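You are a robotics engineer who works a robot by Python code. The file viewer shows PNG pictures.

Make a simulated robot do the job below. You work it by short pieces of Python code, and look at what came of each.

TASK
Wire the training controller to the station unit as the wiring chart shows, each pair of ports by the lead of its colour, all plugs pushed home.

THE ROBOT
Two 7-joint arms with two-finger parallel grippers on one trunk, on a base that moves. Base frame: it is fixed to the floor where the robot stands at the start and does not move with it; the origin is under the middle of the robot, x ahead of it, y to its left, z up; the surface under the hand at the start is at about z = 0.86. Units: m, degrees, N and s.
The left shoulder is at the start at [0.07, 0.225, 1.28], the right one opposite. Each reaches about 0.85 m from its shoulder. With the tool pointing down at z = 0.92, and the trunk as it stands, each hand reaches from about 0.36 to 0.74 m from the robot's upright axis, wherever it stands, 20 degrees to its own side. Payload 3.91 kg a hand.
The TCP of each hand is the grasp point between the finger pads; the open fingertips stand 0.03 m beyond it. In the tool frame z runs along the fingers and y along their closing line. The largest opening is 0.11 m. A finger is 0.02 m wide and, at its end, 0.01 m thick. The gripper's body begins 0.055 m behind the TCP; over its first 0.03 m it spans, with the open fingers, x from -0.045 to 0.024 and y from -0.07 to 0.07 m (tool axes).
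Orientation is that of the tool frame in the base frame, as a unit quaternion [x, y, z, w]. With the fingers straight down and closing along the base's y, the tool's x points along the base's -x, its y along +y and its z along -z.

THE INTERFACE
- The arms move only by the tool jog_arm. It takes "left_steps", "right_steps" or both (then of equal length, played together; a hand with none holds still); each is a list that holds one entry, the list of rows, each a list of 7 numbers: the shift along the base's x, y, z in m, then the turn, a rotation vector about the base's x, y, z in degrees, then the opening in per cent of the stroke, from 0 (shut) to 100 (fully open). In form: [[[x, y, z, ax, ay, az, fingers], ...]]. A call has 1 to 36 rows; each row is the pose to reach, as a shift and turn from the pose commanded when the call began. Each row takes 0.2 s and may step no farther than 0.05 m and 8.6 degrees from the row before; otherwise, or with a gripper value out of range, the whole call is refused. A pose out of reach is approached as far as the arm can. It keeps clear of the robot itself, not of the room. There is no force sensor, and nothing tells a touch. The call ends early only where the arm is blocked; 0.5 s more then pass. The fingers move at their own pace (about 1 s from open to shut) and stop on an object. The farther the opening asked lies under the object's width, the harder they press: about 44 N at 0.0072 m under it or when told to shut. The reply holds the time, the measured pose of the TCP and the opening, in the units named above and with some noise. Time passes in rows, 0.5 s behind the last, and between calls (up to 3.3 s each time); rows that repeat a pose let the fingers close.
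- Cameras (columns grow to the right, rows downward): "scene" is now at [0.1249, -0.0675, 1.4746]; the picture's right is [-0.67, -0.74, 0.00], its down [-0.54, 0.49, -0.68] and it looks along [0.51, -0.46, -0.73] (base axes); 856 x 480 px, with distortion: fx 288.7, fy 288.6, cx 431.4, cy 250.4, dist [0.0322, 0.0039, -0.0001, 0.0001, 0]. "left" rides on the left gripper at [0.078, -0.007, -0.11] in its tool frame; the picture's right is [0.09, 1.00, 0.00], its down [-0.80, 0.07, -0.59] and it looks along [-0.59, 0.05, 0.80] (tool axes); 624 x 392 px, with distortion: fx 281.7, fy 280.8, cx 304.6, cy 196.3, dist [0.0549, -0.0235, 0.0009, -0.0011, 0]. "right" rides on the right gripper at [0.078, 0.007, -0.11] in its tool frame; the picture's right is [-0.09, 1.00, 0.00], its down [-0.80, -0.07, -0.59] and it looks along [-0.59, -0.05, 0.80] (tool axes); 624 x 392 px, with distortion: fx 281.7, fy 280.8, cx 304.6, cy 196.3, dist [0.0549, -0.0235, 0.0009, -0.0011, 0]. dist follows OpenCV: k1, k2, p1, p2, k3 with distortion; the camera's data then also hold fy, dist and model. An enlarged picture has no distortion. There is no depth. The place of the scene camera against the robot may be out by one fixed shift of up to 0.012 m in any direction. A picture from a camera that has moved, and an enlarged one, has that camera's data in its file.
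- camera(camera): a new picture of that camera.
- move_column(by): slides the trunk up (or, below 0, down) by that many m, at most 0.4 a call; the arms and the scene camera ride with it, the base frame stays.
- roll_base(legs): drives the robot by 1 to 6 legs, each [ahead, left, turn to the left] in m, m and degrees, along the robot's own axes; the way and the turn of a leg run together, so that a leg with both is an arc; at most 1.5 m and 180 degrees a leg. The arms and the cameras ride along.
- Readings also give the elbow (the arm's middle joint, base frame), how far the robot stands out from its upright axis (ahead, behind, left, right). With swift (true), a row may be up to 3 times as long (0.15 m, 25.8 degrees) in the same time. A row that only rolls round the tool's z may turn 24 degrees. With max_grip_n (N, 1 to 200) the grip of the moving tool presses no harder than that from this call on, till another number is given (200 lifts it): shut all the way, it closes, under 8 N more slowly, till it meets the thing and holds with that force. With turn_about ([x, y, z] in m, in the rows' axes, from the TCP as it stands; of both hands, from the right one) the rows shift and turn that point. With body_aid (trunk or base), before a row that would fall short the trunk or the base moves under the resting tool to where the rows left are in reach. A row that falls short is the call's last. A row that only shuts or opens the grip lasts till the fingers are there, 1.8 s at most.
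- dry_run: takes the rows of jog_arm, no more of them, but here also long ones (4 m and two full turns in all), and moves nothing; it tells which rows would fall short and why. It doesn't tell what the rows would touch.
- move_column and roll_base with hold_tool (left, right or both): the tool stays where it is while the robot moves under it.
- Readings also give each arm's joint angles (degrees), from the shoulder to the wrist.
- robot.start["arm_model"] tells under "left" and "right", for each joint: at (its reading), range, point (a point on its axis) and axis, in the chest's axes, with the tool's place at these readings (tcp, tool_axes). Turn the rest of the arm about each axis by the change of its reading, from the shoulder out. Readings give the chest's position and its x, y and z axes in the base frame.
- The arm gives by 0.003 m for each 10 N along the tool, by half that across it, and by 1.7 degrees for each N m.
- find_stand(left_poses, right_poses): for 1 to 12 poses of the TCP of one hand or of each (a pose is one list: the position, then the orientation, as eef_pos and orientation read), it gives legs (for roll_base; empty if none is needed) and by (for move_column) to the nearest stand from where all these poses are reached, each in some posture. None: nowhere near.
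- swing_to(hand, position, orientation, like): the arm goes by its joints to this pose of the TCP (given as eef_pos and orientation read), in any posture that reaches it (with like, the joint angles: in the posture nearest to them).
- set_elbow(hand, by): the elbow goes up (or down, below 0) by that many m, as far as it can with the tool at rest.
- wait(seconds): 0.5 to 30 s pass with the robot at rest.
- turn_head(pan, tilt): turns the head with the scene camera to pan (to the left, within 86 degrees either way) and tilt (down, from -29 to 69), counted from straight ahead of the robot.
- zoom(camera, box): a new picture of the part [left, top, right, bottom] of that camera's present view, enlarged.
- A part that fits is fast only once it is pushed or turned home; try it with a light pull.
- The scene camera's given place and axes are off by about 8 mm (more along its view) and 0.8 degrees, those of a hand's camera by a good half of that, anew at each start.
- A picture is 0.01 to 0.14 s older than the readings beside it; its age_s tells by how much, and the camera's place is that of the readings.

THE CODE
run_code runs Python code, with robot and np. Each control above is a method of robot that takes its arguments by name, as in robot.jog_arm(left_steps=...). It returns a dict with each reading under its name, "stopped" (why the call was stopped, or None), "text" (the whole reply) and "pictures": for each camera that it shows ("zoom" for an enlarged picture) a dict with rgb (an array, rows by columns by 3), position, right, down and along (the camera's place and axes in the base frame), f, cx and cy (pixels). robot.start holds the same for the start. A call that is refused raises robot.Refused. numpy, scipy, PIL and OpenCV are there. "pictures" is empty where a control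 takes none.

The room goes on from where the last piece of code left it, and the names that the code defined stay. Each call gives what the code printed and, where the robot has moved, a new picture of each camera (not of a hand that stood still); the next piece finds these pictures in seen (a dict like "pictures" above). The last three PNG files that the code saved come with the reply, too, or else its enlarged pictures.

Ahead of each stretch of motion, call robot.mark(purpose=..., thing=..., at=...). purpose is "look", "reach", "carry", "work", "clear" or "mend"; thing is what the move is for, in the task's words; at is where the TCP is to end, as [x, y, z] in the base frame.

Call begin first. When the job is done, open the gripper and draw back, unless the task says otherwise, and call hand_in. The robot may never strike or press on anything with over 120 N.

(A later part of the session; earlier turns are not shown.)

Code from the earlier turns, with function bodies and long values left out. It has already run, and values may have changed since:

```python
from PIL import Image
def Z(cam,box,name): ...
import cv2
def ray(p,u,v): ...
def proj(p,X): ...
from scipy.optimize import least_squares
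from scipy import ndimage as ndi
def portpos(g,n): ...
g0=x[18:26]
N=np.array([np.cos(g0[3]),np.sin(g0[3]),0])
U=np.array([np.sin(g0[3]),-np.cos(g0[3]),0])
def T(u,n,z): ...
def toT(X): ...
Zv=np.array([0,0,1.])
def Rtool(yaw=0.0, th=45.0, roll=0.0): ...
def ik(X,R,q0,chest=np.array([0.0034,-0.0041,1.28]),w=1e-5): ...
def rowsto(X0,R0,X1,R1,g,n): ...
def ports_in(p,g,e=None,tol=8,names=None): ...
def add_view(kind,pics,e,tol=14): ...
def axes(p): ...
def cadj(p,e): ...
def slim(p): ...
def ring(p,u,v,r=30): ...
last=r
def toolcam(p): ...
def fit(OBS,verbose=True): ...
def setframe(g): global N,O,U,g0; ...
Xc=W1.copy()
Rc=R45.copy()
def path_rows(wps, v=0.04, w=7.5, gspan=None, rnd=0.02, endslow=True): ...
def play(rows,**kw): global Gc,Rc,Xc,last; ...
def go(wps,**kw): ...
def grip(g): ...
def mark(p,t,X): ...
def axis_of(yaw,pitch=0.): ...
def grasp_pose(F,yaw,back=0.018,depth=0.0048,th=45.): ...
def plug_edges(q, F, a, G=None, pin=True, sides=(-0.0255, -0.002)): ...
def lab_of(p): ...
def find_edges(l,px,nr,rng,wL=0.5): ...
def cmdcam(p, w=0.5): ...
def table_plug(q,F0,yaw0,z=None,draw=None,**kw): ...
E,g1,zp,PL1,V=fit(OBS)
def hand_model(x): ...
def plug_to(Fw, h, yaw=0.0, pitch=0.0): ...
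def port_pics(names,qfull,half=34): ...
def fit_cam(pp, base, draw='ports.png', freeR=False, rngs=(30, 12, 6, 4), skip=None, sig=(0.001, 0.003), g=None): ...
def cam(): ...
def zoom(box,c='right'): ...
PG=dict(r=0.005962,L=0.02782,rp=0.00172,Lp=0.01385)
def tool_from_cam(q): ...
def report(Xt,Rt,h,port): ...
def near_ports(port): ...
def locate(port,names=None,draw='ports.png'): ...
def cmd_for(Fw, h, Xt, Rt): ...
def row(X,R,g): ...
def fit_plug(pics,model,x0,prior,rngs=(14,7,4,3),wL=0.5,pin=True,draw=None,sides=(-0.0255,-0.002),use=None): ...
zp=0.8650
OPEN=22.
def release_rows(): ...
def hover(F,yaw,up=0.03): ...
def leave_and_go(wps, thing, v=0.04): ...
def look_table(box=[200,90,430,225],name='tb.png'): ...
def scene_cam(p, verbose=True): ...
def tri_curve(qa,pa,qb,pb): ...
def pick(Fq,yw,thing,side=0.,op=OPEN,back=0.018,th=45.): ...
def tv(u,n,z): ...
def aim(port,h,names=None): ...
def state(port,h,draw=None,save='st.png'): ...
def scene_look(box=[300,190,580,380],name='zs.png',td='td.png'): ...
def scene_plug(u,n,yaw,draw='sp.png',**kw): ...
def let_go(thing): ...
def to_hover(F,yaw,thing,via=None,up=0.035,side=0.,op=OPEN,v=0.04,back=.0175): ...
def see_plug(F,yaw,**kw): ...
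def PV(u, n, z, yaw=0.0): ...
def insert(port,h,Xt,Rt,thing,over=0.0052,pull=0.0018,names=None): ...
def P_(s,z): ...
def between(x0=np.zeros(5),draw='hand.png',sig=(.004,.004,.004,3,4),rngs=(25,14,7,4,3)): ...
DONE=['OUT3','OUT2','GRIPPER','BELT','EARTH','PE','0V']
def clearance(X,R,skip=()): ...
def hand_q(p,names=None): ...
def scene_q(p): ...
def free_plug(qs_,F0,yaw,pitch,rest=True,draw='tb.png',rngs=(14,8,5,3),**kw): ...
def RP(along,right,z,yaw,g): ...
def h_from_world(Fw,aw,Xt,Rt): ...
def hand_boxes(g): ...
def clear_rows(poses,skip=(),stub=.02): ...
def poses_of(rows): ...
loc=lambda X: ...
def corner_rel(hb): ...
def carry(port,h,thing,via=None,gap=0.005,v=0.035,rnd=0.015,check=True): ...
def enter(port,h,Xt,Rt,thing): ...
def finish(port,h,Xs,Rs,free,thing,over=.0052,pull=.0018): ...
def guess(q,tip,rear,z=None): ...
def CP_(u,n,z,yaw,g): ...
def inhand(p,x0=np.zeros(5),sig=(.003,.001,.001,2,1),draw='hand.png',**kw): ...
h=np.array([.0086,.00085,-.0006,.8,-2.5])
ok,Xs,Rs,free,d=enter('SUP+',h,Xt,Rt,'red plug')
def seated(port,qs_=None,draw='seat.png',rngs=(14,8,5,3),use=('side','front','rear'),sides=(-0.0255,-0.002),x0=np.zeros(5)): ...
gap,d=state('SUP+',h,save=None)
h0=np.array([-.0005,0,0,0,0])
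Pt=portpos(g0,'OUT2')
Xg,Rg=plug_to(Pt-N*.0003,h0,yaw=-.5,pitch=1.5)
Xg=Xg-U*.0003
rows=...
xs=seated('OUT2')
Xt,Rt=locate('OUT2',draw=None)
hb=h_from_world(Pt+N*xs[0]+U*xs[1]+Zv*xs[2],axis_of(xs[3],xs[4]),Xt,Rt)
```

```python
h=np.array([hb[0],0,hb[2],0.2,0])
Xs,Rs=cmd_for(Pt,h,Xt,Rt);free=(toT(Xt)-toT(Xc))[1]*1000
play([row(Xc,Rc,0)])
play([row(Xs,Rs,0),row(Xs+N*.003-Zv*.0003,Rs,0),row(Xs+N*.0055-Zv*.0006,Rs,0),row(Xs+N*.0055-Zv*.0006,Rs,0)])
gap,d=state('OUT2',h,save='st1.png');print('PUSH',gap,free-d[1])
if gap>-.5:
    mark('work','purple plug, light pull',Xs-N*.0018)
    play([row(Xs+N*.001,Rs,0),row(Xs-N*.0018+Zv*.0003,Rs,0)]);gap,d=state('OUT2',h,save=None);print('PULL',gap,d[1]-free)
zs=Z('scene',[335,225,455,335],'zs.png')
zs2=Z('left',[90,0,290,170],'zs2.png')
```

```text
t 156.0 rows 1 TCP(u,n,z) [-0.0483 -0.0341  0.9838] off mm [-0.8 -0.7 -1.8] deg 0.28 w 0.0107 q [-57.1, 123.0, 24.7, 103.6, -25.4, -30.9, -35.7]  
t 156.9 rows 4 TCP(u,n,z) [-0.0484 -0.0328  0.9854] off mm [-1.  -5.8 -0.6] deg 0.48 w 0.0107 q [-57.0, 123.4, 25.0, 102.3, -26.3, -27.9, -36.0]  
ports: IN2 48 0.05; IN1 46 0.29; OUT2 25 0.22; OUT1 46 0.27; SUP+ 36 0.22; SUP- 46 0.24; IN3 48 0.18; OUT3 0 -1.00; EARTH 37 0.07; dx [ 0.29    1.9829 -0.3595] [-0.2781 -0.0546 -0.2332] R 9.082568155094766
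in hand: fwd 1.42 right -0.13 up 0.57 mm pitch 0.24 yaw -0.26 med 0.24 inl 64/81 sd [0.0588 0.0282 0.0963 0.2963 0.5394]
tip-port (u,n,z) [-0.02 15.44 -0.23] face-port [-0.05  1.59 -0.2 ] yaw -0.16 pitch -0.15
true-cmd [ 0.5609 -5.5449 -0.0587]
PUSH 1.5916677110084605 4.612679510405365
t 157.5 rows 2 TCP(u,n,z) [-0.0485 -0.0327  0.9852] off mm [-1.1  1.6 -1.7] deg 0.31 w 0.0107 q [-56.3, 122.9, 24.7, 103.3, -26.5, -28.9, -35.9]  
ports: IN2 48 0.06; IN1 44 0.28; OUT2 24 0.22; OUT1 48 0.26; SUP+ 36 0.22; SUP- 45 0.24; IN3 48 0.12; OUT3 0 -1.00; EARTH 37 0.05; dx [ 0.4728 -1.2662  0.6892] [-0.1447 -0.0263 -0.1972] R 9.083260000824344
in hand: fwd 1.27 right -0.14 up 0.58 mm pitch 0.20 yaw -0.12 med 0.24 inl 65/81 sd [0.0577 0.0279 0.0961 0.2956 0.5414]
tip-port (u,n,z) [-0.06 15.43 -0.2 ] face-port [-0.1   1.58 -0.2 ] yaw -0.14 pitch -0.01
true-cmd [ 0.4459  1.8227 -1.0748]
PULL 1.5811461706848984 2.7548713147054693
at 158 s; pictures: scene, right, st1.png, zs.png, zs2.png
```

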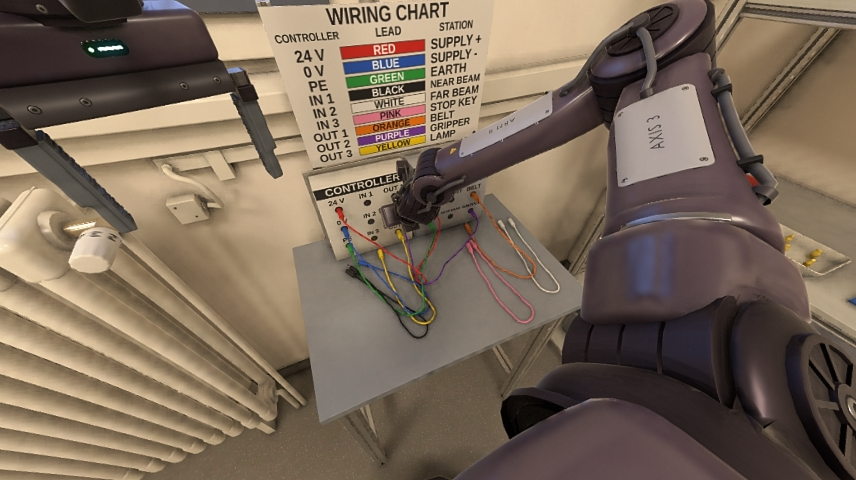

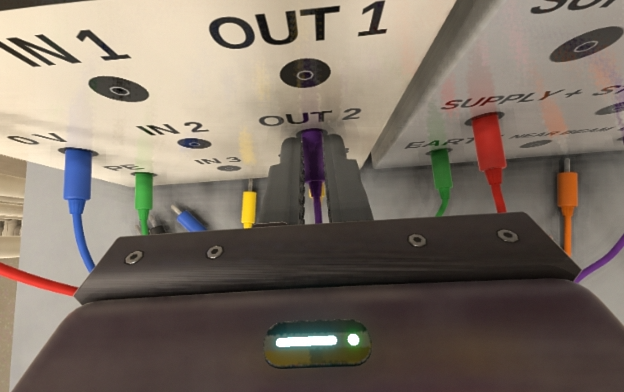

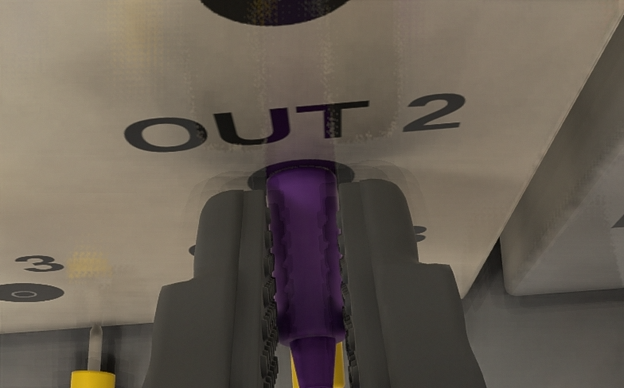

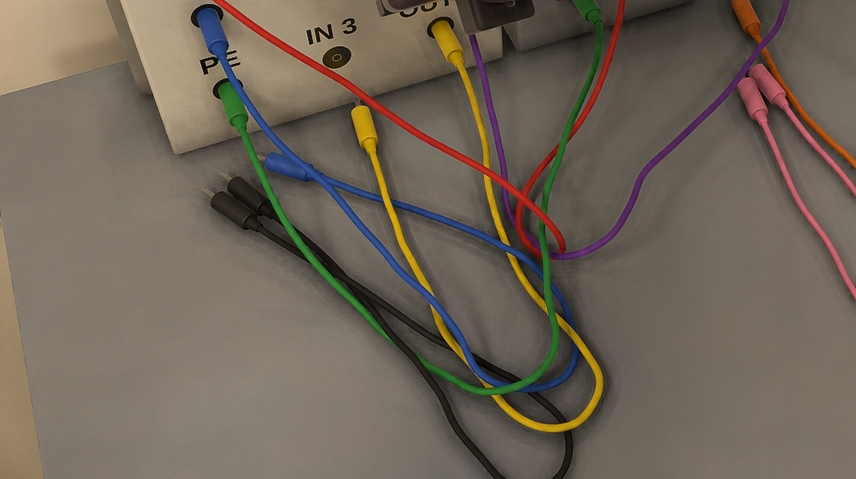

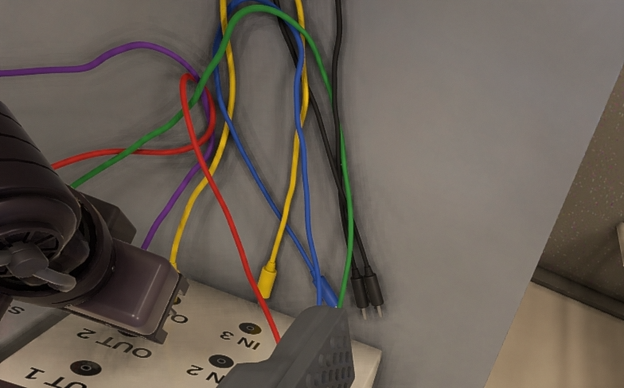

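```python
zsc=zoom([425,195,535,295],'scene');qsc=scene_q(zsc);Image.fromarray(zsc['rgb']).save('zsc.png')
let_go('purple plug in OUT 2')
Fo=T(0.165,-0.0173,zp);Xg,Rg=grasp_pose(Fo,-20,back=.0175)
mark('reach','orange lead, second plug',Xg)
rows=path_rows([(Xc-N*.028+Zv*.026,Rc,OPEN),(T(0.04,-0.10,1.03),Rtool(-6),OPEN)],v=0.04,rnd=0.012)
clear_rows(poses_of(rows)[1:]);play(rows)
print('elbow',last['right_elbow'])
r=robot.set_elbow(hand='right',by=float(1.22-last['right_elbow'][2]));last=r
print(r['text'])
```

```text
t 158.6 rows 1 TCP(u,n,z) [-0.0483 -0.0337  0.9863] off mm [-1.  -0.4 -0.6] deg 0.38 w 0.0245 q [-56.2, 122.9, 24.8, 103.3, -26.7, -28.7, -35.8]  
clear: OUT2-stub 21 (L0,row 0), OUT2 23 (L0,row 0), panel 34 (L0,row 0), SUP+-stub 37 (R0,row 2), SUP+ 48 (R0,row 2)
t 160.5 rows 6 TCP(u,n,z) [ 0.0406 -0.1006  1.0313] off mm [ 0.6 -0.6  1.3] deg 0.07 w 0.0245 q [-25.8, 74.9, 23.3, 116.9, -52.6, -41.5, -63.9]  
elbow [0.1287, -0.5929, 1.2104]
time_s: 161.1
left_eef_pos: [0.5076, -0.1587, 1.3192]
left_orientation: [0.0, 1.0, 0.001, -0.002]
left_grip_width: 0.1101
left_joint angles: [164.2, -11.3, -138.0, 82.1, -11.9, 78.5, -148.5]
left_elbow: [0.2364, 0.0771, 1.5657]
right_eef_pos: [0.5679, -0.5415, 1.031]
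right_orientation: [0.902, -0.202, 0.373, 0.084]
right_grip_width: 0.0245
right_joint angles: [-27.9, 76.5, 23.9, 116.9, -51.1, -41.0, -63.0]
right_elbow: [0.1309, -0.5917, 1.2195]
trunk travel left (down, up): [-0.778, 0.162]
robot x, y, heading: [0.0702, -0.0769, -0.1]
stands out: [0.53, 0.265, 0.287, 0.592]
chest position: [0.076, -0.078, 1.2864]
chest axes: [[1.0, -0.001, -0.0028], [0.001, 1.0, 0.0025], [0.0028, -0.0025, 1.0]]
head pan, tilt: [-42.2, 46.7]
at 161 s; pictures: scene, right, zsc.png
```

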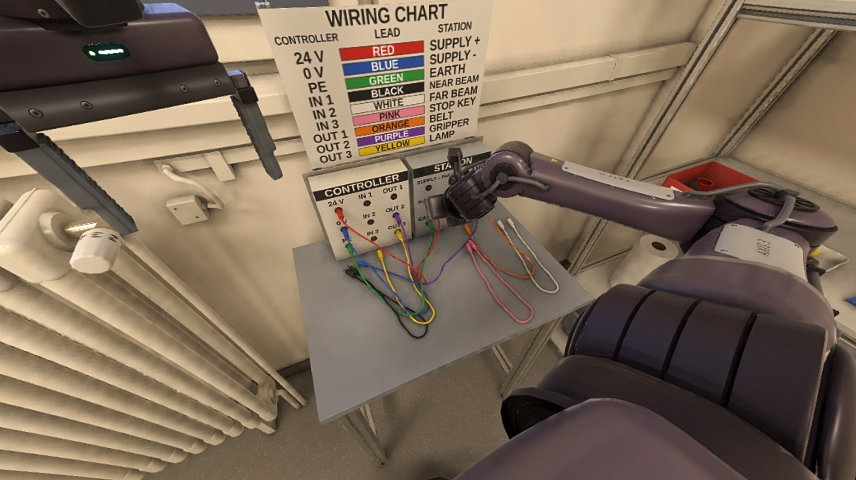

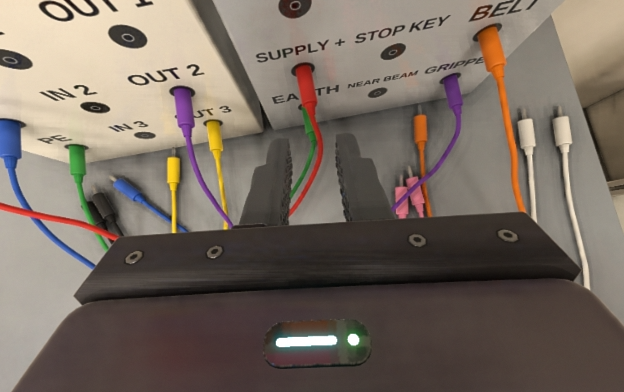

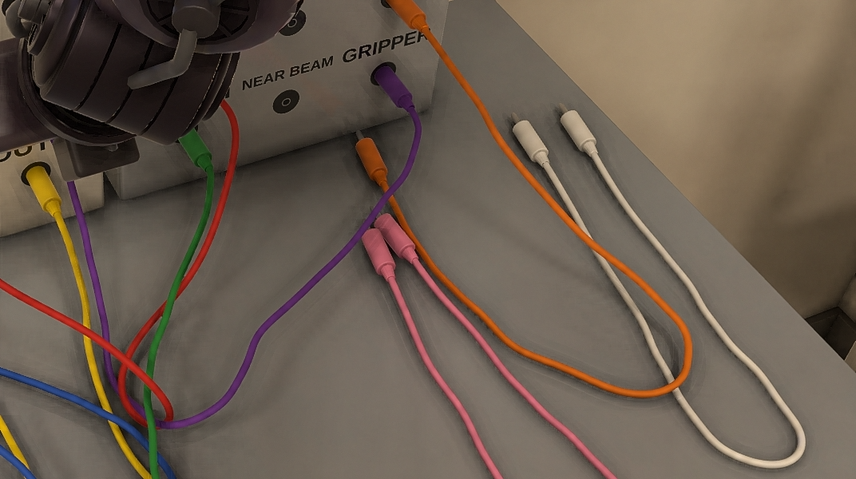

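```python
zs=Z('right',[370,20,560,225],'zs.png');qh=hand_q(zs)
def colour_path(p,hue,dh=10,smin=90):
    hsv=cv2.cvtColor(p['rgb'],cv2.COLOR_RGB2HSV).astype(int)
    m=(np.abs((hsv[...,0]-hue+90)%180-90)<dh)&(hsv[...,1]>smin)&(hsv[...,2]>40)
    d=ndi.distance_transform_edt(m);return d
def strand3d(qa,qb,hue,pts_b,dh=10):
    d=colour_path(qa,hue,dh);out=[]
    for u,v in pts_b:
        o,dd=ray(qb,u,v);zs_=np.arange(.861,1.04,.0003);X=o+np.outer((zs_-o[2])/dd[2],dd);px=proj(qa,X)
        val=ndi.map_coordinates(d,px.T[::-1],order=1);c=[i for i in range(1,len(val)-1) if val[i]>1.2 and val[i]>=val[i-1] and val[i]>val[i+1]]
        cand=[]
        for i in c:
            if not cand or zs_[i]-cand[-1][2]>.004: cand.append(toT(X[i]).round(3))
        out.append(cand)
    return out
for c_ in strand3d(qh,qsc,138,[(417,125),(412,160),(397,185),(378,210),(355,240),(325,270)]): print('purple',c_)
for c_ in strand3d(qh,qsc,12,[(440,47),(465,82),(488,120),(520,165)],6): print('orange',c_)
```

```text
ports: IN3 48 0.08; IN2 48 0.18; OUT1 48 0.19; SUP- 29 0.24; NEAR 48 0.03; STOP 48 0.07; dx [ 0.4586  0.0008 -0.673 ] [-0.1388 -0.0333 -0.0425] R 9.067556333179319
purple [array([ 0.2  , -0.022,  0.872]), array([ 0.191, -0.034,  0.884]), array([ 0.183, -0.045,  0.896]), array([ 0.18 , -0.049,  0.901]), array([ 0.175, -0.057,  0.909])]
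purple [array([ 0.164, -0.072,  0.896])]
purple [array([ 0.145, -0.087,  0.897])]
purple [array([ 0.126, -0.099,  0.895])]
purple []
purple []
orange [array([0.261, 0.05 , 0.863]), array([0.251, 0.036, 0.876]), array([0.238, 0.019, 0.893]), array([0.232, 0.011, 0.9  ]), array([0.228, 0.005, 0.905]), array([ 0.211, -0.017,  0.927]), array([ 0.204, -0.027,  0.936]), array([ 0.201, -0.031,  0.94 ]), array([ 0.197, -0.035,  0.945]), array([ 0.192, -0.043,  0.952]), array([ 0.187, -0.049,  0.958]), array([ 0.181, -0.057,  0.965]), array([ 0.177, -0.063,  0.971]), array([ 0.172, -0.069,  0.977]), array([ 0.169, -0.074,  0.982]), array([ 0.165, -0.079,  0.987]), array([ 0.16 , -0.085,  0.992]), array([ 0.157, -0.089,  0.996]), array([ 0.153, -0.094,  1.001]), array([ 0.15 , -0.098,  1.005]), array([ 0.127, -0.129,  1.035])]
orange [array([0.25 , 0.001, 0.872]), array([ 0.246, -0.004,  0.878]), array([ 0.241, -0.01 ,  0.884]), array([ 0.237, -0.015,  0.889]), array([ 0.233, -0.02 ,  0.894]), array([ 0.23 , -0.024,  0.898]), array([ 0.226, -0.029,  0.903]), array([ 0.222, -0.034,  0.908]), array([ 0.219, -0.038,  0.913]), array([ 0.215, -0.042,  0.917]), array([ 0.212, -0.046,  0.922]), array([ 0.206, -0.054,  0.929]), array([ 0.201, -0.06 ,  0.936]), array([ 0.196, -0.067,  0.943]), array([ 0.191, -0.072,  0.948]), array([ 0.187, -0.077,  0.953]), array([ 0.183, -0.082,  0.958]), array([ 0.18 , -0.087,  0.963]), array([ 0.176, -0.092,  0.968]), array([ 0.145, -0.13 ,  1.008])]
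orange [array([ 0.252, -0.028,  0.862]), array([ 0.247, -0.033,  0.868]), array([ 0.241, -0.04 ,  0.876]), array([ 0.236, -0.046,  0.883]), array([ 0.232, -0.051,  0.888]), array([ 0.229, -0.055,  0.892]), array([ 0.226, -0.058,  0.896]), array([ 0.22 , -0.065,  0.903]), array([ 0.215, -0.071,  0.91 ]), array([ 0.21 , -0.077,  0.916]), array([ 0.206, -0.082,  0.922]), array([ 0.202, -0.086,  0.927]), array([ 0.193, -0.098,  0.939]), array([ 0.183, -0.109,  0.952]), array([ 0.18 , -0.113,  0.956]), array([ 0.176, -0.117,  0.961]), array([ 0.172, -0.122,  0.966]), array([ 0.169, -0.126,  0.97 ])]
orange [array([ 0.244, -0.076,  0.867]), array([ 0.236, -0.084,  0.877]), array([ 0.233, -0.088,  0.881]), array([ 0.217, -0.105,  0.902]), array([ 0.213, -0.11 ,  0.907]), array([ 0.208, -0.115,  0.913]), array([ 0.205, -0.119,  0.918]), array([ 0.201, -0.123,  0.923]), array([ 0.197, -0.128,  0.928])]
at 161 s; pictures: zs.png
```

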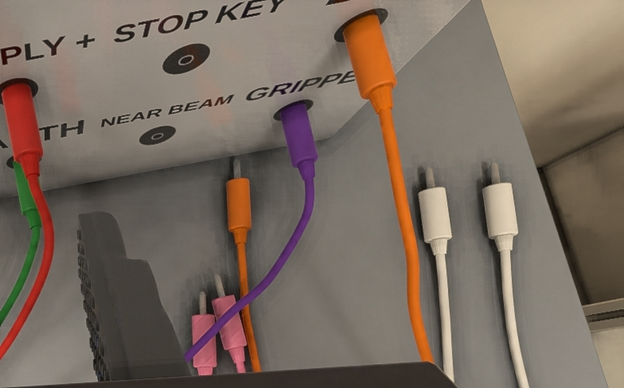

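```python
def poly(pts,step=.003):
    P_=np.array([T(*p) for p in pts]);L=np.r_[0,np.cumsum(np.linalg.norm(np.diff(P_,axis=0),axis=1))];s=np.arange(0,L[-1],step)
    return np.stack([np.interp(s,L,P_[:,k]) for k in range(3)],1),s
def strand_clear(poses,pl):
    P_,s=pl;best=(1,)
    for i,(X,R,g) in enumerate(poses):
        Q=(P_-X)@R
        for b,(lo_,hi_) in hand_boxes(max(g,9.5)).items():
            e=np.maximum(np.array(lo_)-Q,Q-np.array(hi_));d=np.where((e<0).all(1),e.max(1),np.linalg.norm(np.maximum(e,0),axis=1))-.002;j=d.argmin()
            if d[j]<best[0]: best=(d[j],b,i,s[j])
    return '%.1f mm (%s row %d at %.0f mm)'%(best[0]*1e3,best[1],best[2],best[3]*1e3)
PURP=poly([(.182,-.037,.9025),(.179,-.051,.90),(.164,-.072,.896),(.145,-.087,.897),(.126,-.099,.895),(.10,-.11,.89)])
cc=toT(Fo-axis_of(-10)*.0175)
for yaw in(-10,-18,-25):
    a_=axis_of(yaw);rt_=np.cross(a_,Zv)
    def OP(back,right,z,g=16): X,R=grasp_pose(T(cc[0],cc[1],.8646)-a_*back+rt_*right+Zv*z,yaw,back=0);return X,R,g
    print(yaw,[strand_clear([OP(*p)],PURP) for p in((0,0,0),(.012,0,.014),(.025,-.005,.033),(.035,-.01,.05))]);clear_rows([OP(0,0,0),OP(.012,0,.014),OP(.025,-.005,.033),OP(.035,-.01,.05)])
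yaw=-18;a_=axis_of(yaw);rt_=np.cross(a_,Zv)
rows=path_rows([(T(0.115,-0.095,0.995),Rtool(-15),OPEN),OP(.032,-.008,.047,16)],v=0.04,rnd=0.012)
clear_rows(poses_of(rows));play(rows)
Fq,yw=see_plug(Fo,-10)
```

```text
-10 ['-9.2 mm (R1 row 0 at 21 mm)', '-5.0 mm (R1 row 0 at 33 mm)', '-3.5 mm (R0 row 0 at 30 mm)', '11.0 mm (R0 row 0 at 36 mm)']
clear: GRIPPER-stub -2 (R1,row 0), GRIPPER 8 (R1,row 0), panel 18 (L0,row 0), BELT-stub 24 (body,row 0), SUP+-stub 38 (body,row 1)
-18 ['-10.8 mm (R1 row 0 at 27 mm)', '-6.8 mm (R1 row 0 at 36 mm)', '-1.0 mm (R0 row 0 at 36 mm)', '11.8 mm (R0 row 0 at 42 mm)']
clear: GRIPPER-stub -1 (R1,row 0), GRIPPER 10 (R1,row 0), panel 15 (L0,row 0), BELT-stub 27 (body,row 0), SUP+-stub 29 (body,row 2)
-25 ['-10.3 mm (R1 row 0 at 36 mm)', '-6.6 mm (R1 row 0 at 39 mm)', '1.9 mm (R0 row 0 at 39 mm)', '12.7 mm (R0 row 0 at 48 mm)']
clear: GRIPPER-stub 0 (R1,row 0), GRIPPER 12 (R1,row 0), panel 14 (L0,row 0), SUP+-stub 18 (body,row 2), EARTH-stub 24 (body,row 0)
clear: GRIPPER-stub 20 (R0,row 5), BELT-stub 27 (R1,row 4), GRIPPER 28 (R0,row 5), SUP+-stub 31 (L0,row 1), BELT 41 (R0,row 4)
t 163.5 rows 6 TCP(u,n,z) [ 0.1398 -0.0768  0.9354] off mm [-0.  -0.2  0.2] deg 0.36 w 0.0174 q [-28.6, 73.6, 11.2, 99.9, -29.0, -39.7, -73.6]  
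plug [ 0.1638 -0.0173  0.8644] -9.96 med 0.11 inl 74/81
at 163 s; pictures: scene, right, tb.png
```

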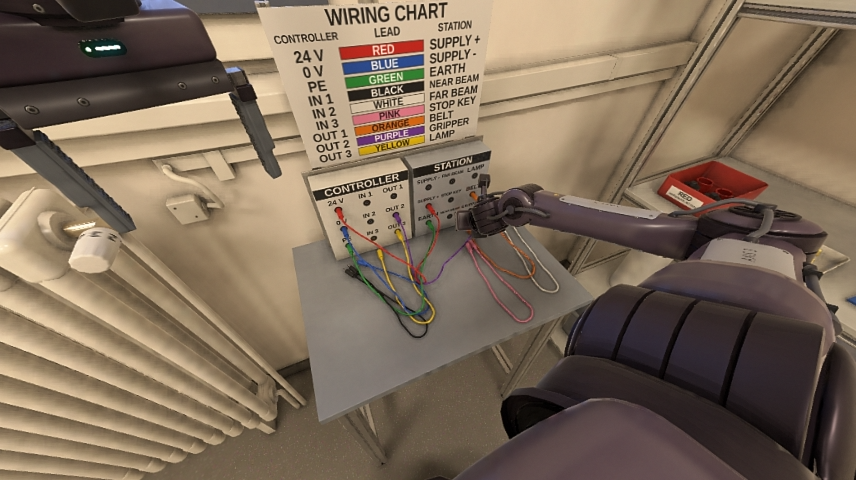

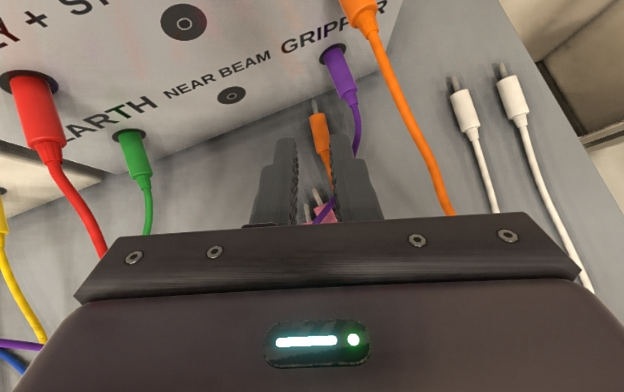

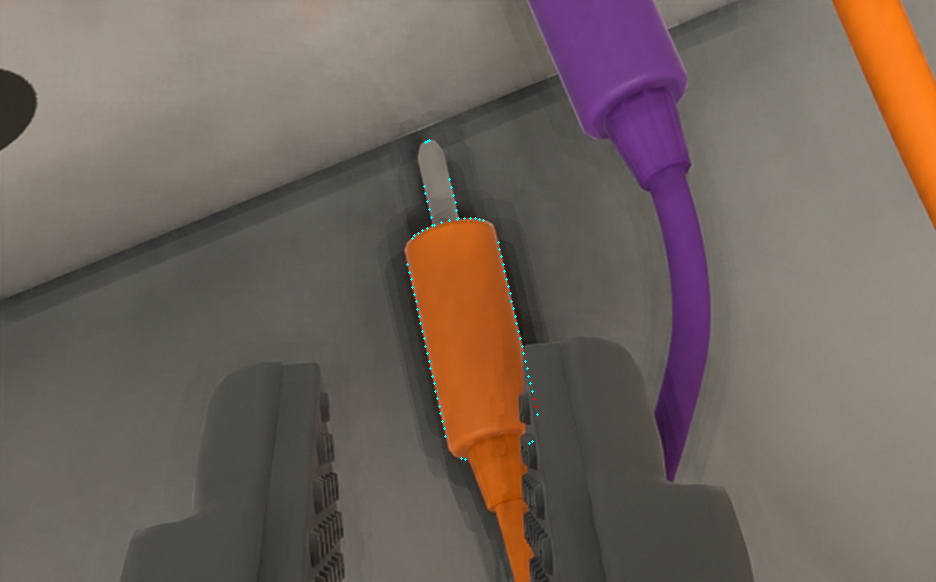

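```python
cc=toT(Fq-axis_of(yw)*.0178)
mark('reach','orange lead, second plug',OP(0,0,0)[0])
rows=[row(*OP(*p)) for p in((.027,-.010,.040),(.02,-.012,.03),(.014,-.012,.02),(.011,-.009,.0145),(.011,-.003,.014),(.010,.001,.0135),(.007,.001,.009),(.003,.0005,.004),(0,0,0),(0,0,0))]
clear_rows(poses_of(rows));play(rows)
hb=between([0,-.001,0,0,8],sig=(.004,.004,.003,3,6));corner_rel(hb)
zs=Z('right',[230,30,460,200],'zs.png')
```

```text
clear: GRIPPER-stub -1 (R1,row 6), GRIPPER 10 (R1,row 7), panel 16 (L0,row 8), SUP+-stub 17 (body,row 2), SUP+ 27 (body,row 2)
t 165.6 rows 10 TCP(u,n,z) [ 0.156  -0.049   0.8879] off mm [-0.1  0.  -0.3] deg 0.29 w 0.0174 q [-10.5, 68.1, -7.1, 87.7, -21.9, -36.4, -83.7]  
between: fwd 1.35 right -1.52 up 0.38 mm pitch 0.62 yaw 8.48 med 0.06 inl 81/81
low corner along -19.4 up -5.1
front corner along -5.8 up 8.3
at 166 s; pictures: scene, right, hand.png, zs.png
```

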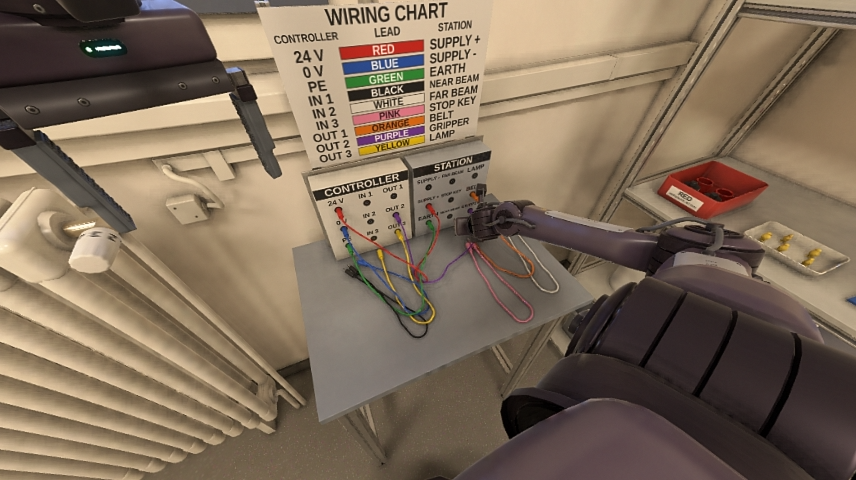

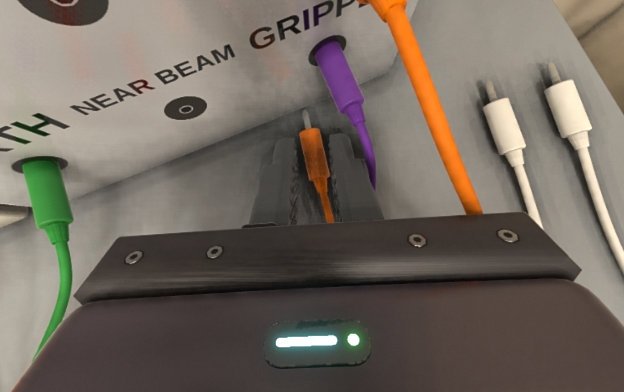

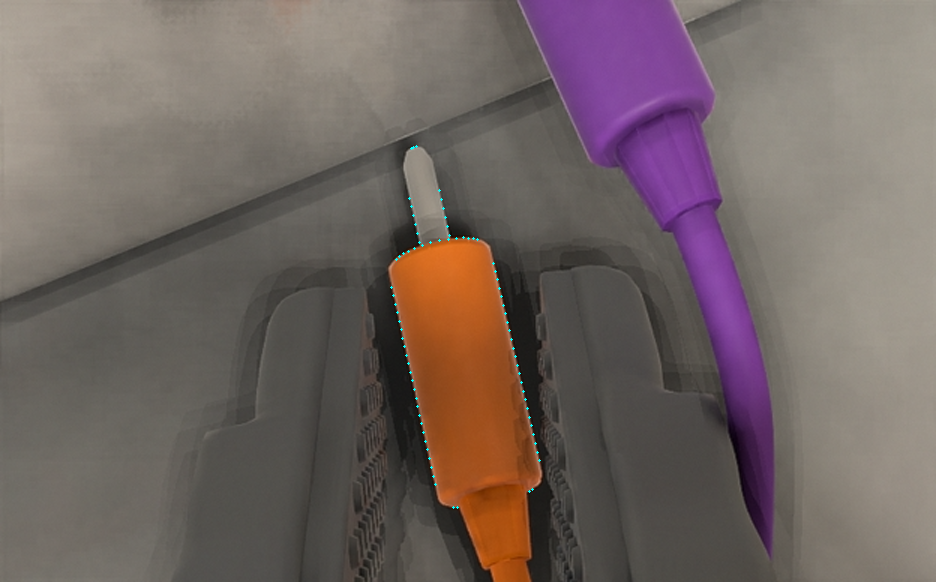

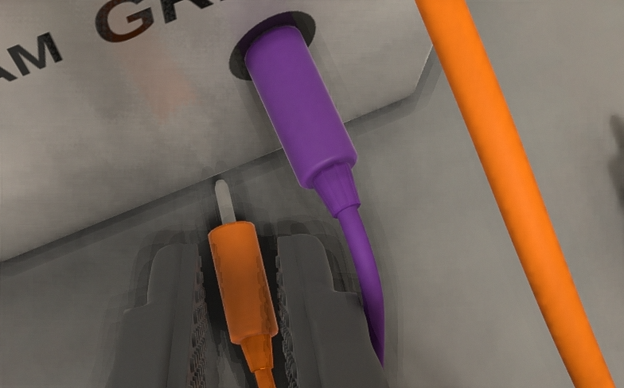

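```python
play([row(Xc+a_*.001,Rc,16),row(Xc+a_*.001,Rc,0)])
h=inhand(zoom([230,80,400,196]),[.001,0,.0003,0,1],sig=(.003,.001,.0006,1.5,2),rngs=(25,14,7,4,3));corner_rel(h)
assert 0.009<last['right_grip_width']<0.012 and abs(h[2])<.002 and abs(h[3])<3 and abs(h[4])<4
BIAS=-U*.0003
Xt,Rt,h=carry('OUT1',h,'orange lead to OUT 1',via=[(Xc-a_*.012-rt_*.012+Zv*.014,Rc),PV(0.125,-0.05,0.925,-18),PV(0.09,-0.07,0.995,-12),PV(-0.02,-0.07,1.022,-2)],v=0.03,check=False)
qs=scene_look(box=[290,190,590,410],td=None)
```

```text
t 166.5 rows 2 TCP(u,n,z) [ 0.1549 -0.0485  0.8879] off mm [-1.5 -0.5 -0.3] deg 0.24 w 0.0107 q [-10.0, 68.0, -7.4, 87.2, -22.0, -35.7, -84.3]  
in hand: fwd 1.60 right 0.20 up 0.02 mm pitch 0.56 yaw -1.11 med 0.06 inl 81/81 sd [0.0986 0.0165 0.2397 0.4023 0.2555]
low corner along -19.6 up -4.8
front corner along -5.9 up 8.7
clear: SUP+-stub 16 (body,row 0), GRIPPER-stub 18 (R1,row 0), GRIPPER 19 (R0,row 0), panel 24 (R0,row 15), SUP+ 26 (body,row 0)
t 170.3 rows 17 TCP(u,n,z) [-0.046  -0.0528  1.0465] off mm [ 0.8  0.3 -0.4] deg 0.33 w 0.0107 q [-44.1, 115.3, 25.9, 110.7, -38.0, -27.1, -38.1]  
ports: IN1 48 0.18; OUT1 48 0.20; SUP- 48 0.18; IN2 48 0.06; OUT2 0 -1.00; SUP+ 37 0.06; dx [ 0.5338 -0.3636 -0.0802] [-0.0906 -0.1679  0.0534] R 9.07323711207553
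in hand: fwd 1.64 right 0.18 up -0.12 mm pitch 0.87 yaw -0.70 med 0.35 inl 80/81 sd [0.0559 0.0217 0.1117 0.387  0.3271]
tip-port (u,n,z) [ 0.27 -5.23 -0.8 ] face-port [  0.34 -19.08  -0.83] yaw 0.32 pitch 0.13
true-cmd [ 0.7379 -0.184  -0.5836] [ 0.3632  0.0661 -0.0916]
scene ports 4 rms 0.026671462217755
at 170 s; pictures: scene, right, ports.png, hand.png, zs.png
```

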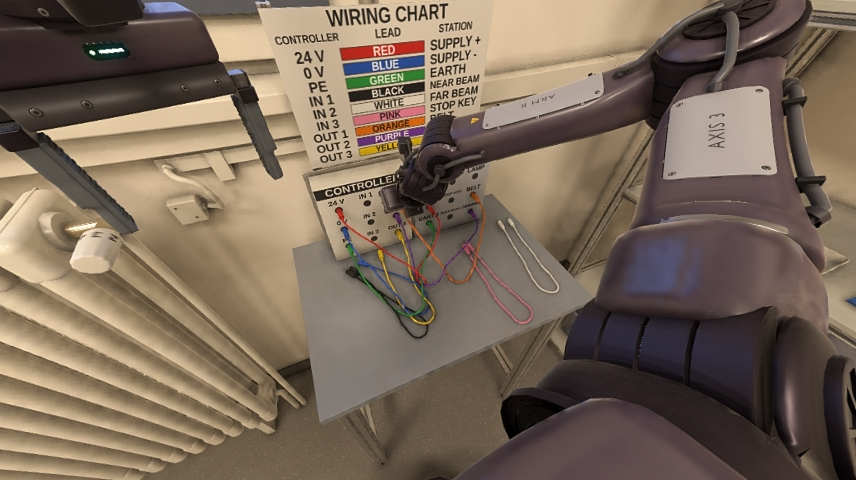

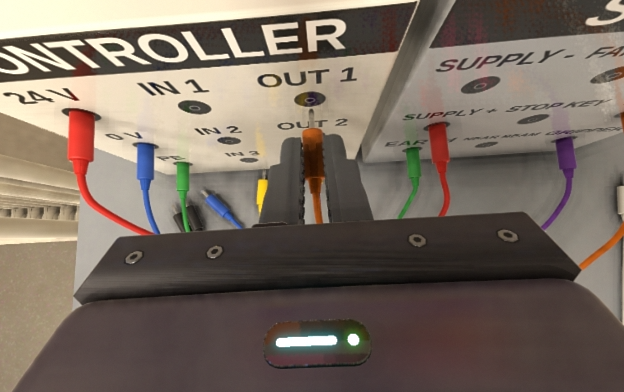

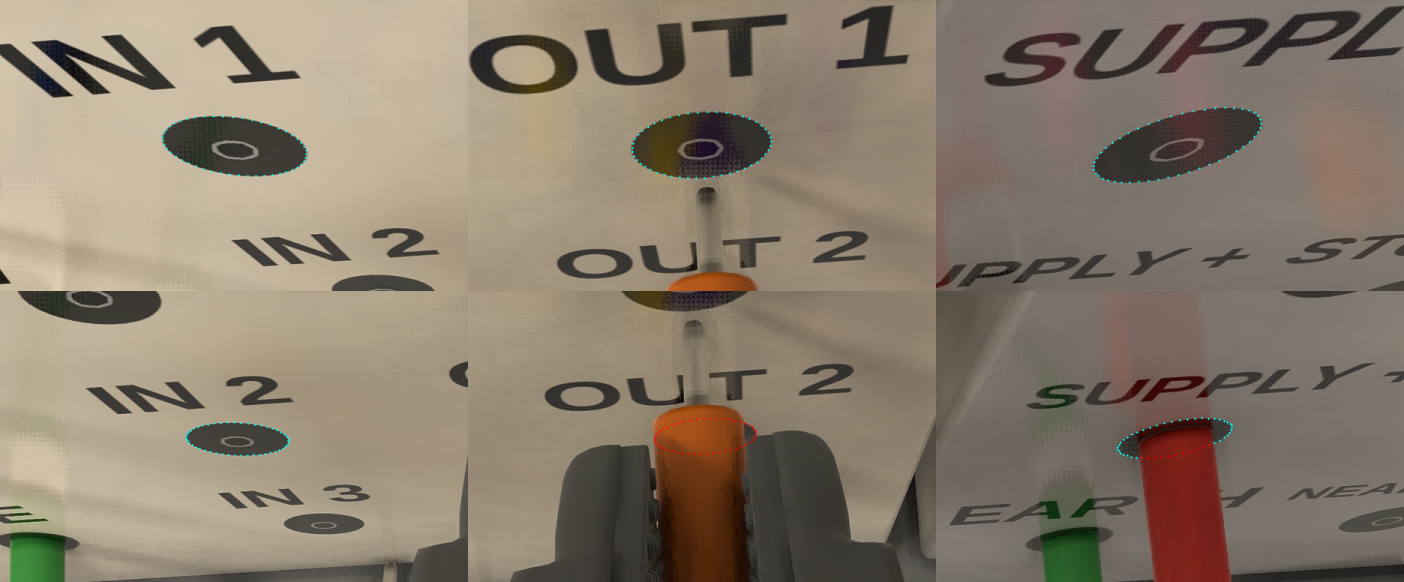

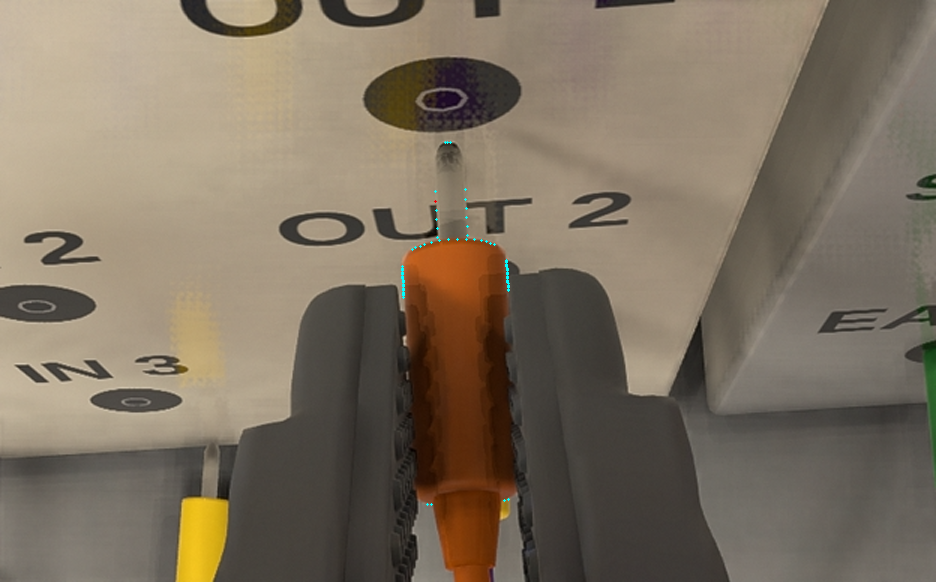

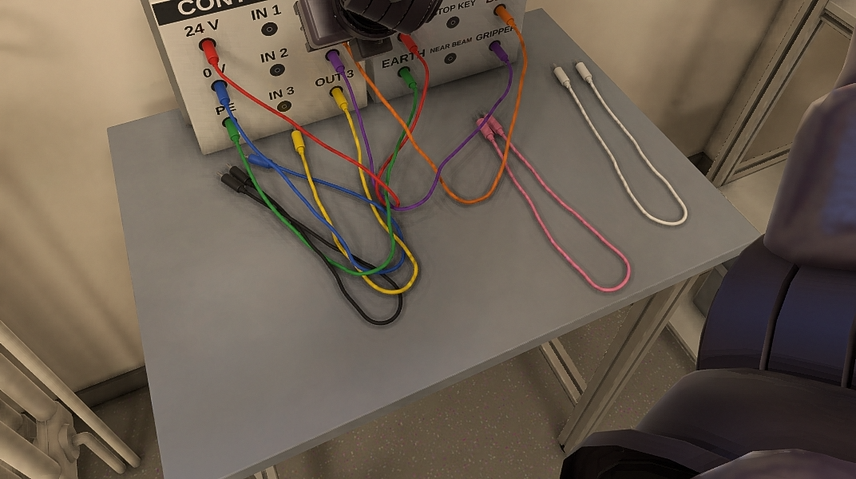

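```python
def insert(port,h,Xt,Rt,thing,over=0.0052,pull=0.0018,dzs=.5):
    Pt=portpos(g0,port);Xs,Rs=cmd_for(Pt,h,Xt,Rt);free=(toT(Xt)-toT(Xc))[1]*1000
    mark('work',thing+' into '+port,plug_to(Pt,h)[0])
    play([row(Xs+N*d-Zv*dz*dzs,Rs,0) for d,dz in((-.0175,0),(-.0155,0),(-.0125,.0001),(-.0083,.0004),(-.0036,.0007),(.001,.001),(over,.0012),(over,.0012))])
    gap,d=state(port,h,save='st1.png')
    print('PUSH gap %.2f mm, deflection %.2f mm'%(-gap,free-d[1]))
    globals().update(Xs=Xs,Rs=Rs,free=free)
    if gap<-0.6: print('NOT HOME');return False
    mark('work',thing+', light pull',Xs-N*pull)
    play([row(Xs+N*.001,Rs,0),row(Xs-N*pull+Zv*.0003,Rs,0)])
    gap2,d=state(port,h,save=None)
    print('PULL gap %.2f mm, deflection %.2f mm'%(-gap2,d[1]-free))
    ok=gap2>gap-0.5
    if ok and port not in DONE: DONE.append(port)
    return ok
ok=insert('OUT1',h,Xt,Rt,'orange plug');print(ok)
zsc=zoom([330,195,460,335],'scene');qsc=scene_q(zsc);Image.fromarray(zsc['rgb']).save('zsc.png')
zl_=Z('left',[90,0,290,170],'zs2.png')
```

```text
t 172.2 rows 8 TCP(u,n,z) [-0.0475 -0.0338  1.0479] off mm [-0.  -5.   0.7] deg 0.5 w 0.0107 q [-47.2, 119.4, 27.5, 105.6, -37.2, -23.7, -37.2]  
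ports: IN1 48 0.07; OUT1 35 0.21; SUP- 48 0.08; IN2 48 0.05; OUT2 0 -1.00; SUP+ 37 0.06; dx [ 0.5976  1.4321 -0.6039] [-0.2806 -0.0701 -0.0813] R 9.074084066380628
in hand: fwd 1.52 right 0.11 up -0.21 mm pitch 0.99 yaw -0.51 med 0.27 inl 66/81 sd [0.0543 0.0302 0.0964 0.2942 0.4798]
tip-port (u,n,z) [-0.23 13.55  0.68] face-port [-0.13 -0.3   0.74] yaw 0.41 pitch -0.23
true-cmd [ 0.7188 -5.4106  1.0508]
PUSH gap 0.30 mm, deflection 5.23 mm
t 172.9 rows 2 TCP(u,n,z) [-0.0475 -0.0339  1.0478] off mm [ 0.   1.9 -0.3] deg 0.36 w 0.0107 q [-46.2, 118.4, 27.0, 106.8, -37.3, -24.5, -37.5]  
ports: IN1 48 0.06; OUT1 35 0.09; SUP- 48 0.08; IN2 48 0.05; OUT2 0 -1.00; SUP+ 37 0.08; dx [ 0.9087 -0.7759 -0.566 ] [-0.2044 -0.1787 -0.0656] R 9.07315486267312
in hand: fwd 1.53 right 0.10 up -0.21 mm pitch 0.99 yaw -0.55 med 0.28 inl 66/81 sd [0.0538 0.0303 0.0963 0.294  0.4797]
tip-port (u,n,z) [-0.22 13.56  0.71] face-port [-0.11 -0.29  0.72] yaw 0.44 pitch -0.04
true-cmd [0.854  1.5002 0.0102]
PULL gap 0.29 mm, deflection 1.68 mm
True
at 173 s; pictures: scene, right, st1.png, zsc.png, zs2.png
```

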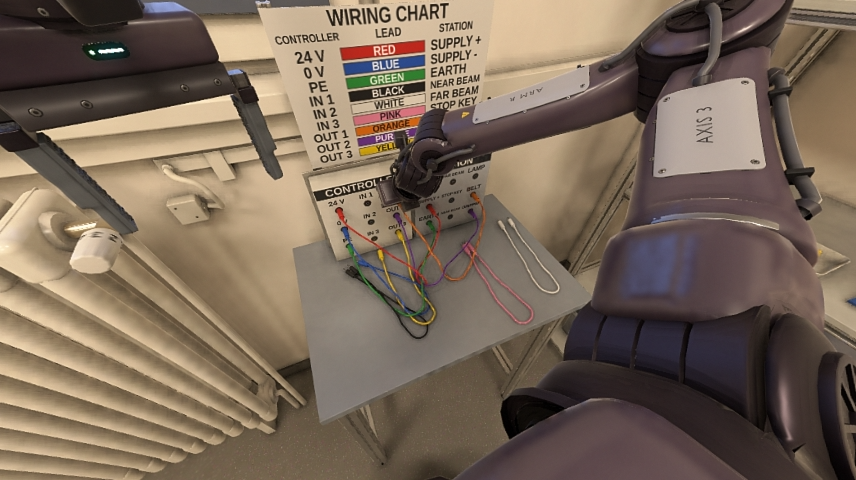

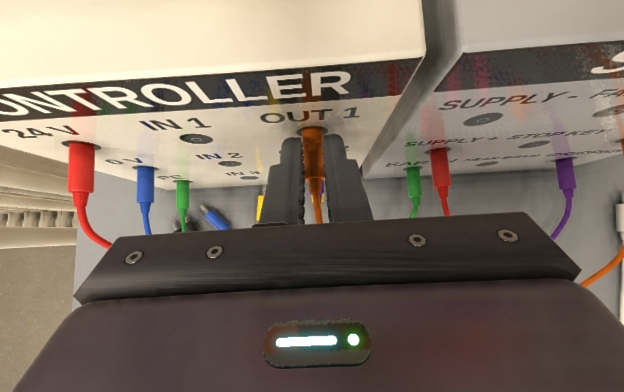

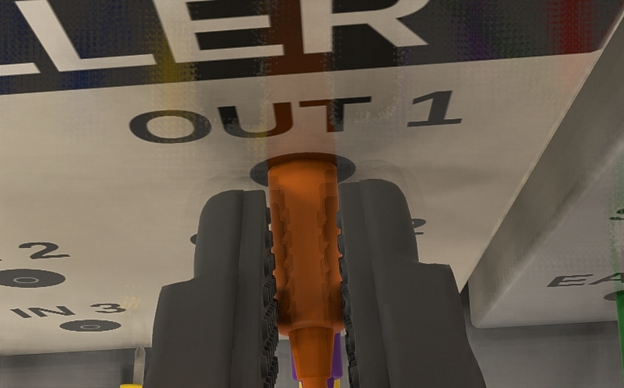

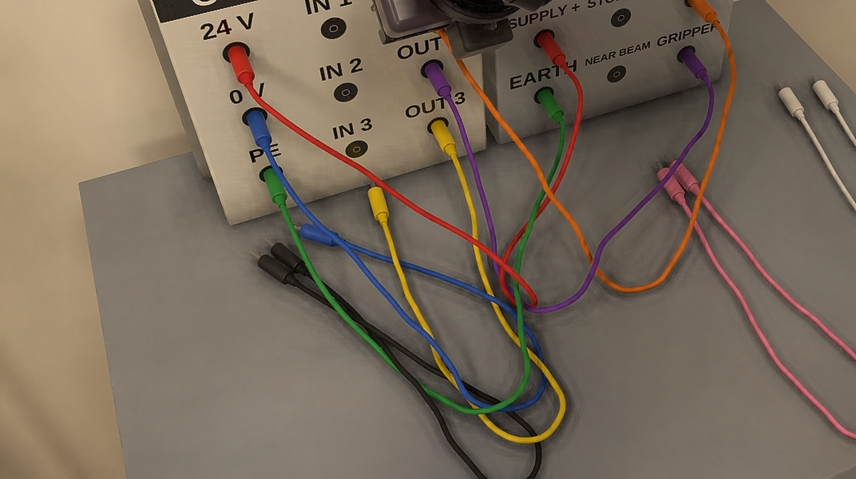

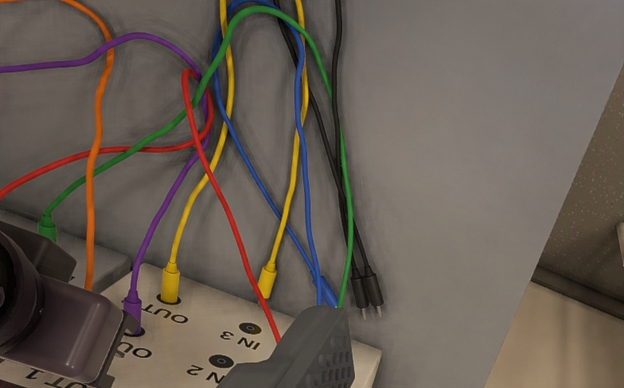

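```python
def left_q(p):
    big=zoom([0,60,260,225],'left');q=cadj(big,E['l']);obs=ports_in(q,g0,tol=12)
    e=np.zeros(6)
    if len(obs)>=1:
        f=lambda e:np.r_[((proj(cadj(q,e),np.array([portpos(g0,o[0]) for o in obs]))-[o[1:3] for o in obs])/.4).ravel(),e[:3]/.0015,e[3:]/.004]
        e=least_squares(f,np.zeros(6),x_scale=1e-3).x
    print('left ports',[o[0] for o in obs]);return cadj(cadj(p,E['l']),e)
ql=left_q(zl_)
red=tri_curve(ql,[(276,340),(258,295),(238,245),(220,195),(200,145),(188,105),(186,80)],qsc,[(250,90),(262,105),(300,135),(345,160),(385,190),(430,220),(480,245),(515,275),(532,298)])
blue=tri_curve(ql,[(319,300),(315,250),(308,200),(303,150),(300,100),(302,60)],qsc,[(265,145),(285,185),(315,222),(350,250),(385,290),(415,320),(440,345),(462,385)])
green=tri_curve(ql,[(342,305),(351,255),(352,215),(345,160),(335,105)],qsc,[(283,210),(295,245),(315,285),(350,325),(390,360),(425,390)])
for nm,c_ in(('red',red),('blue',blue),('green',green)): print(nm,[(a.round(3).tolist(),e) for a,e in c_])
F,yw=scene_plug(-0.113,-0.016,0)
Fb,ywb=scene_plug(-0.168,-0.045,45)
```

```text
left ports ['IN3', 'IN2', 'IN1']
red [([-0.15, -0.028, 0.948], 0.0), ([-0.134, -0.07, 0.961], 0.0), ([-0.089, -0.063, 0.882], 0.0), ([-0.082, -0.114, 0.914], 0.1), ([-0.074, -0.156, 0.94], 0.0), ([-0.08, -0.192, 0.978], 0.0), ([-0.097, -0.221, 1.025], 0.0)]
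blue [([-0.174, -0.075, 0.944], 0.0), ([-0.003, 0.25, 0.192], 0.0), ([-0.175, -0.191, 1.044], 0.0), ([-0.09, -0.114, 0.744], 0.0), ([-0.103, -0.181, 0.831], 0.0), ([-0.11, -0.221, 0.876], 1.2)]
green [([-0.183, -0.048, 0.889], 0.0), ([-0.181, -0.098, 0.891], 0.0), ([-0.166, -0.114, 0.85], 0.1), ([-0.185, -0.215, 1.023], 0.0), ([-0.189, -0.26, 1.091], 0.0)]
scene plug [-0.1094 -0.0152  0.865 ] -5.4 0.04766975902437817 66 66
scene plug [-0.163  -0.0381  0.865 ] 29.8 0.5380088686949648 46 66
at 173 s; pictures: 775_zoom.png, 777_zoom.png, 778_zoom.png
```

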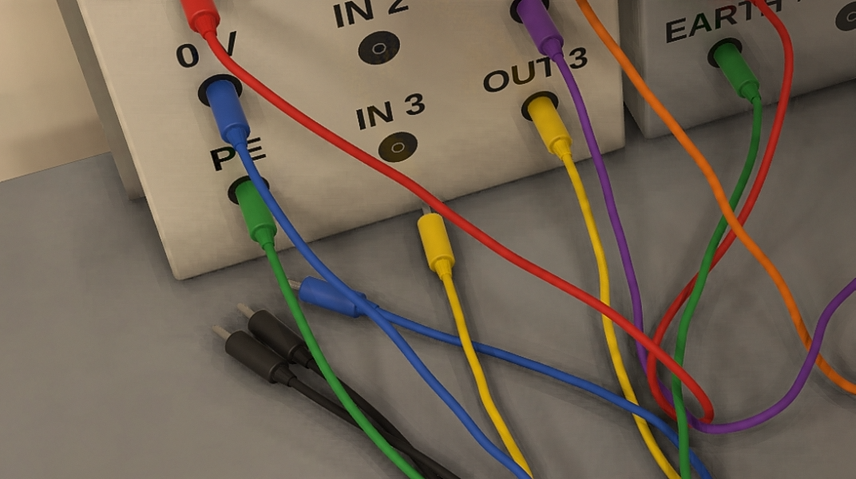

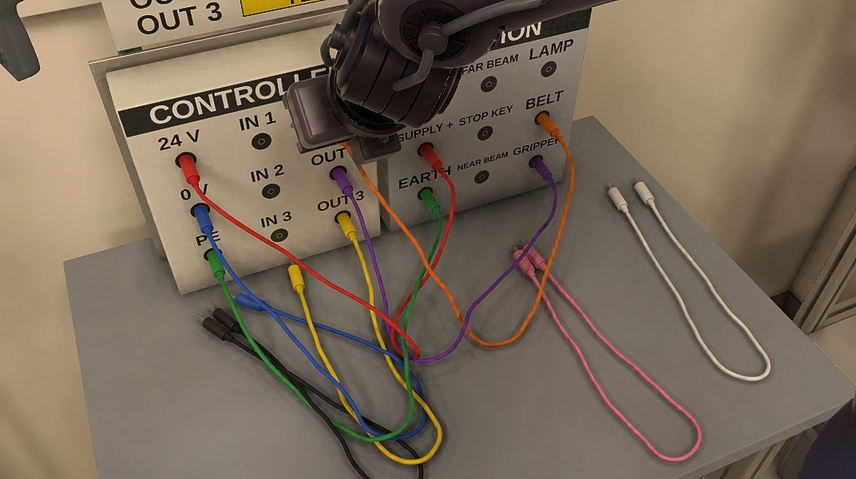

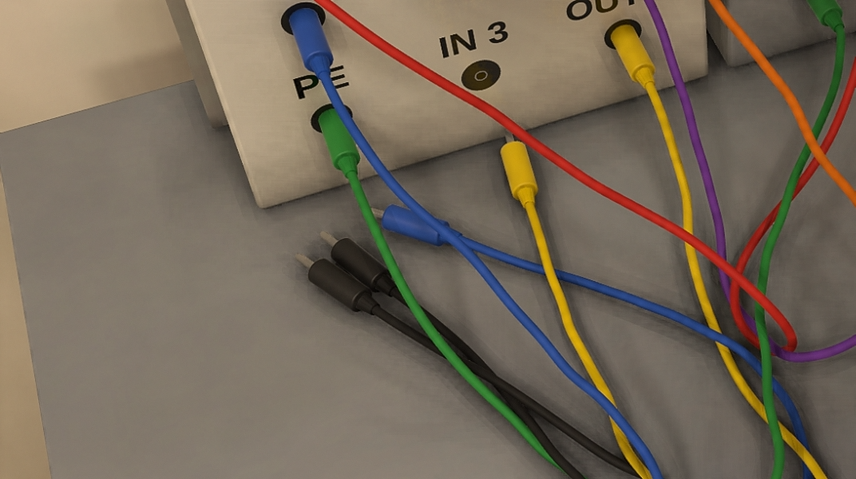

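```python
let_go('orange plug in OUT 1')
Xg,Rg=grasp_pose(F,yw,back=.0178);mark('reach','yellow lead, second plug',Xg)
rows=path_rows([(Xc-N*.028+Zv*.026,Rc,OPEN),(T(-0.085,-0.12,1.06),Rtool(-3),OPEN),(T(-0.117,-0.16,1.02),Rg,OPEN)],v=0.04,rnd=0.012)
clear_rows(poses_of(rows)[1:]);play(rows)
zs=Z('right',[130,0,490,226],'zs.png');qh=hand_q(zs)
for nm,hue,dh,pts in(('red',0,6,[(262,105),(300,135),(345,160),(385,190),(430,220),(480,245),(515,275)]),('blue',109,8,[(285,185),(315,222),(350,250),(385,290),(415,320)]),('green',62,15,[(295,245),(315,285),(350,325)])):
    for c_ in strand3d(qh,qsc,hue,pts,dh): print(nm,[a.tolist() for a in c_][:6])
```

```text
t 174.0 rows 1 TCP(u,n,z) [-0.0485 -0.0352  1.0482] off mm [-1.  -0.4  0.1] deg 0.09 w 0.0246 q [-46.3, 118.6, 27.0, 106.9, -37.1, -25.0, -37.4]  
clear: OUT1-stub 20 (R0,row 0), OUT1 26 (R0,row 0), panel 40 (R0,row 0), OUT2-stub 76 (R0,row 1), 24V-stub 79 (L0,row 3)
t 175.9 rows 7 TCP(u,n,z) [-0.1176 -0.1593  1.0192] off mm [-0.6  0.7 -0.8] deg 0.11 w 0.0246 q [-53.4, 132.2, 33.9, 127.1, -57.8, -41.2, 4.2]  
ports: IN3 48 0.05; dx [-0.1482 -0.2833  0.037 ] [ 0.0244 -0.0195 -0.0233] R 9.061200794777248
red [[-0.179, -0.052, 1.016]]
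red [[-0.161, -0.067, 0.995]]
red [[-0.137, -0.084, 0.977]]
red [[-0.116, -0.099, 0.953]]
red []
red []
red [[-0.05, -0.173, 0.91], [-0.053, -0.18, 0.92]]
blue [[-0.179, -0.067, 0.953]]
blue [[-0.164, -0.048, 0.886], [-0.167, -0.096, 0.94]]
blue []
blue [[-0.137, -0.151, 0.913]]
blue []
green [[-0.183, -0.061, 0.883]]
green [[-0.179, -0.097, 0.874]]
green []
at 176 s; pictures: scene, right, zs.png
```

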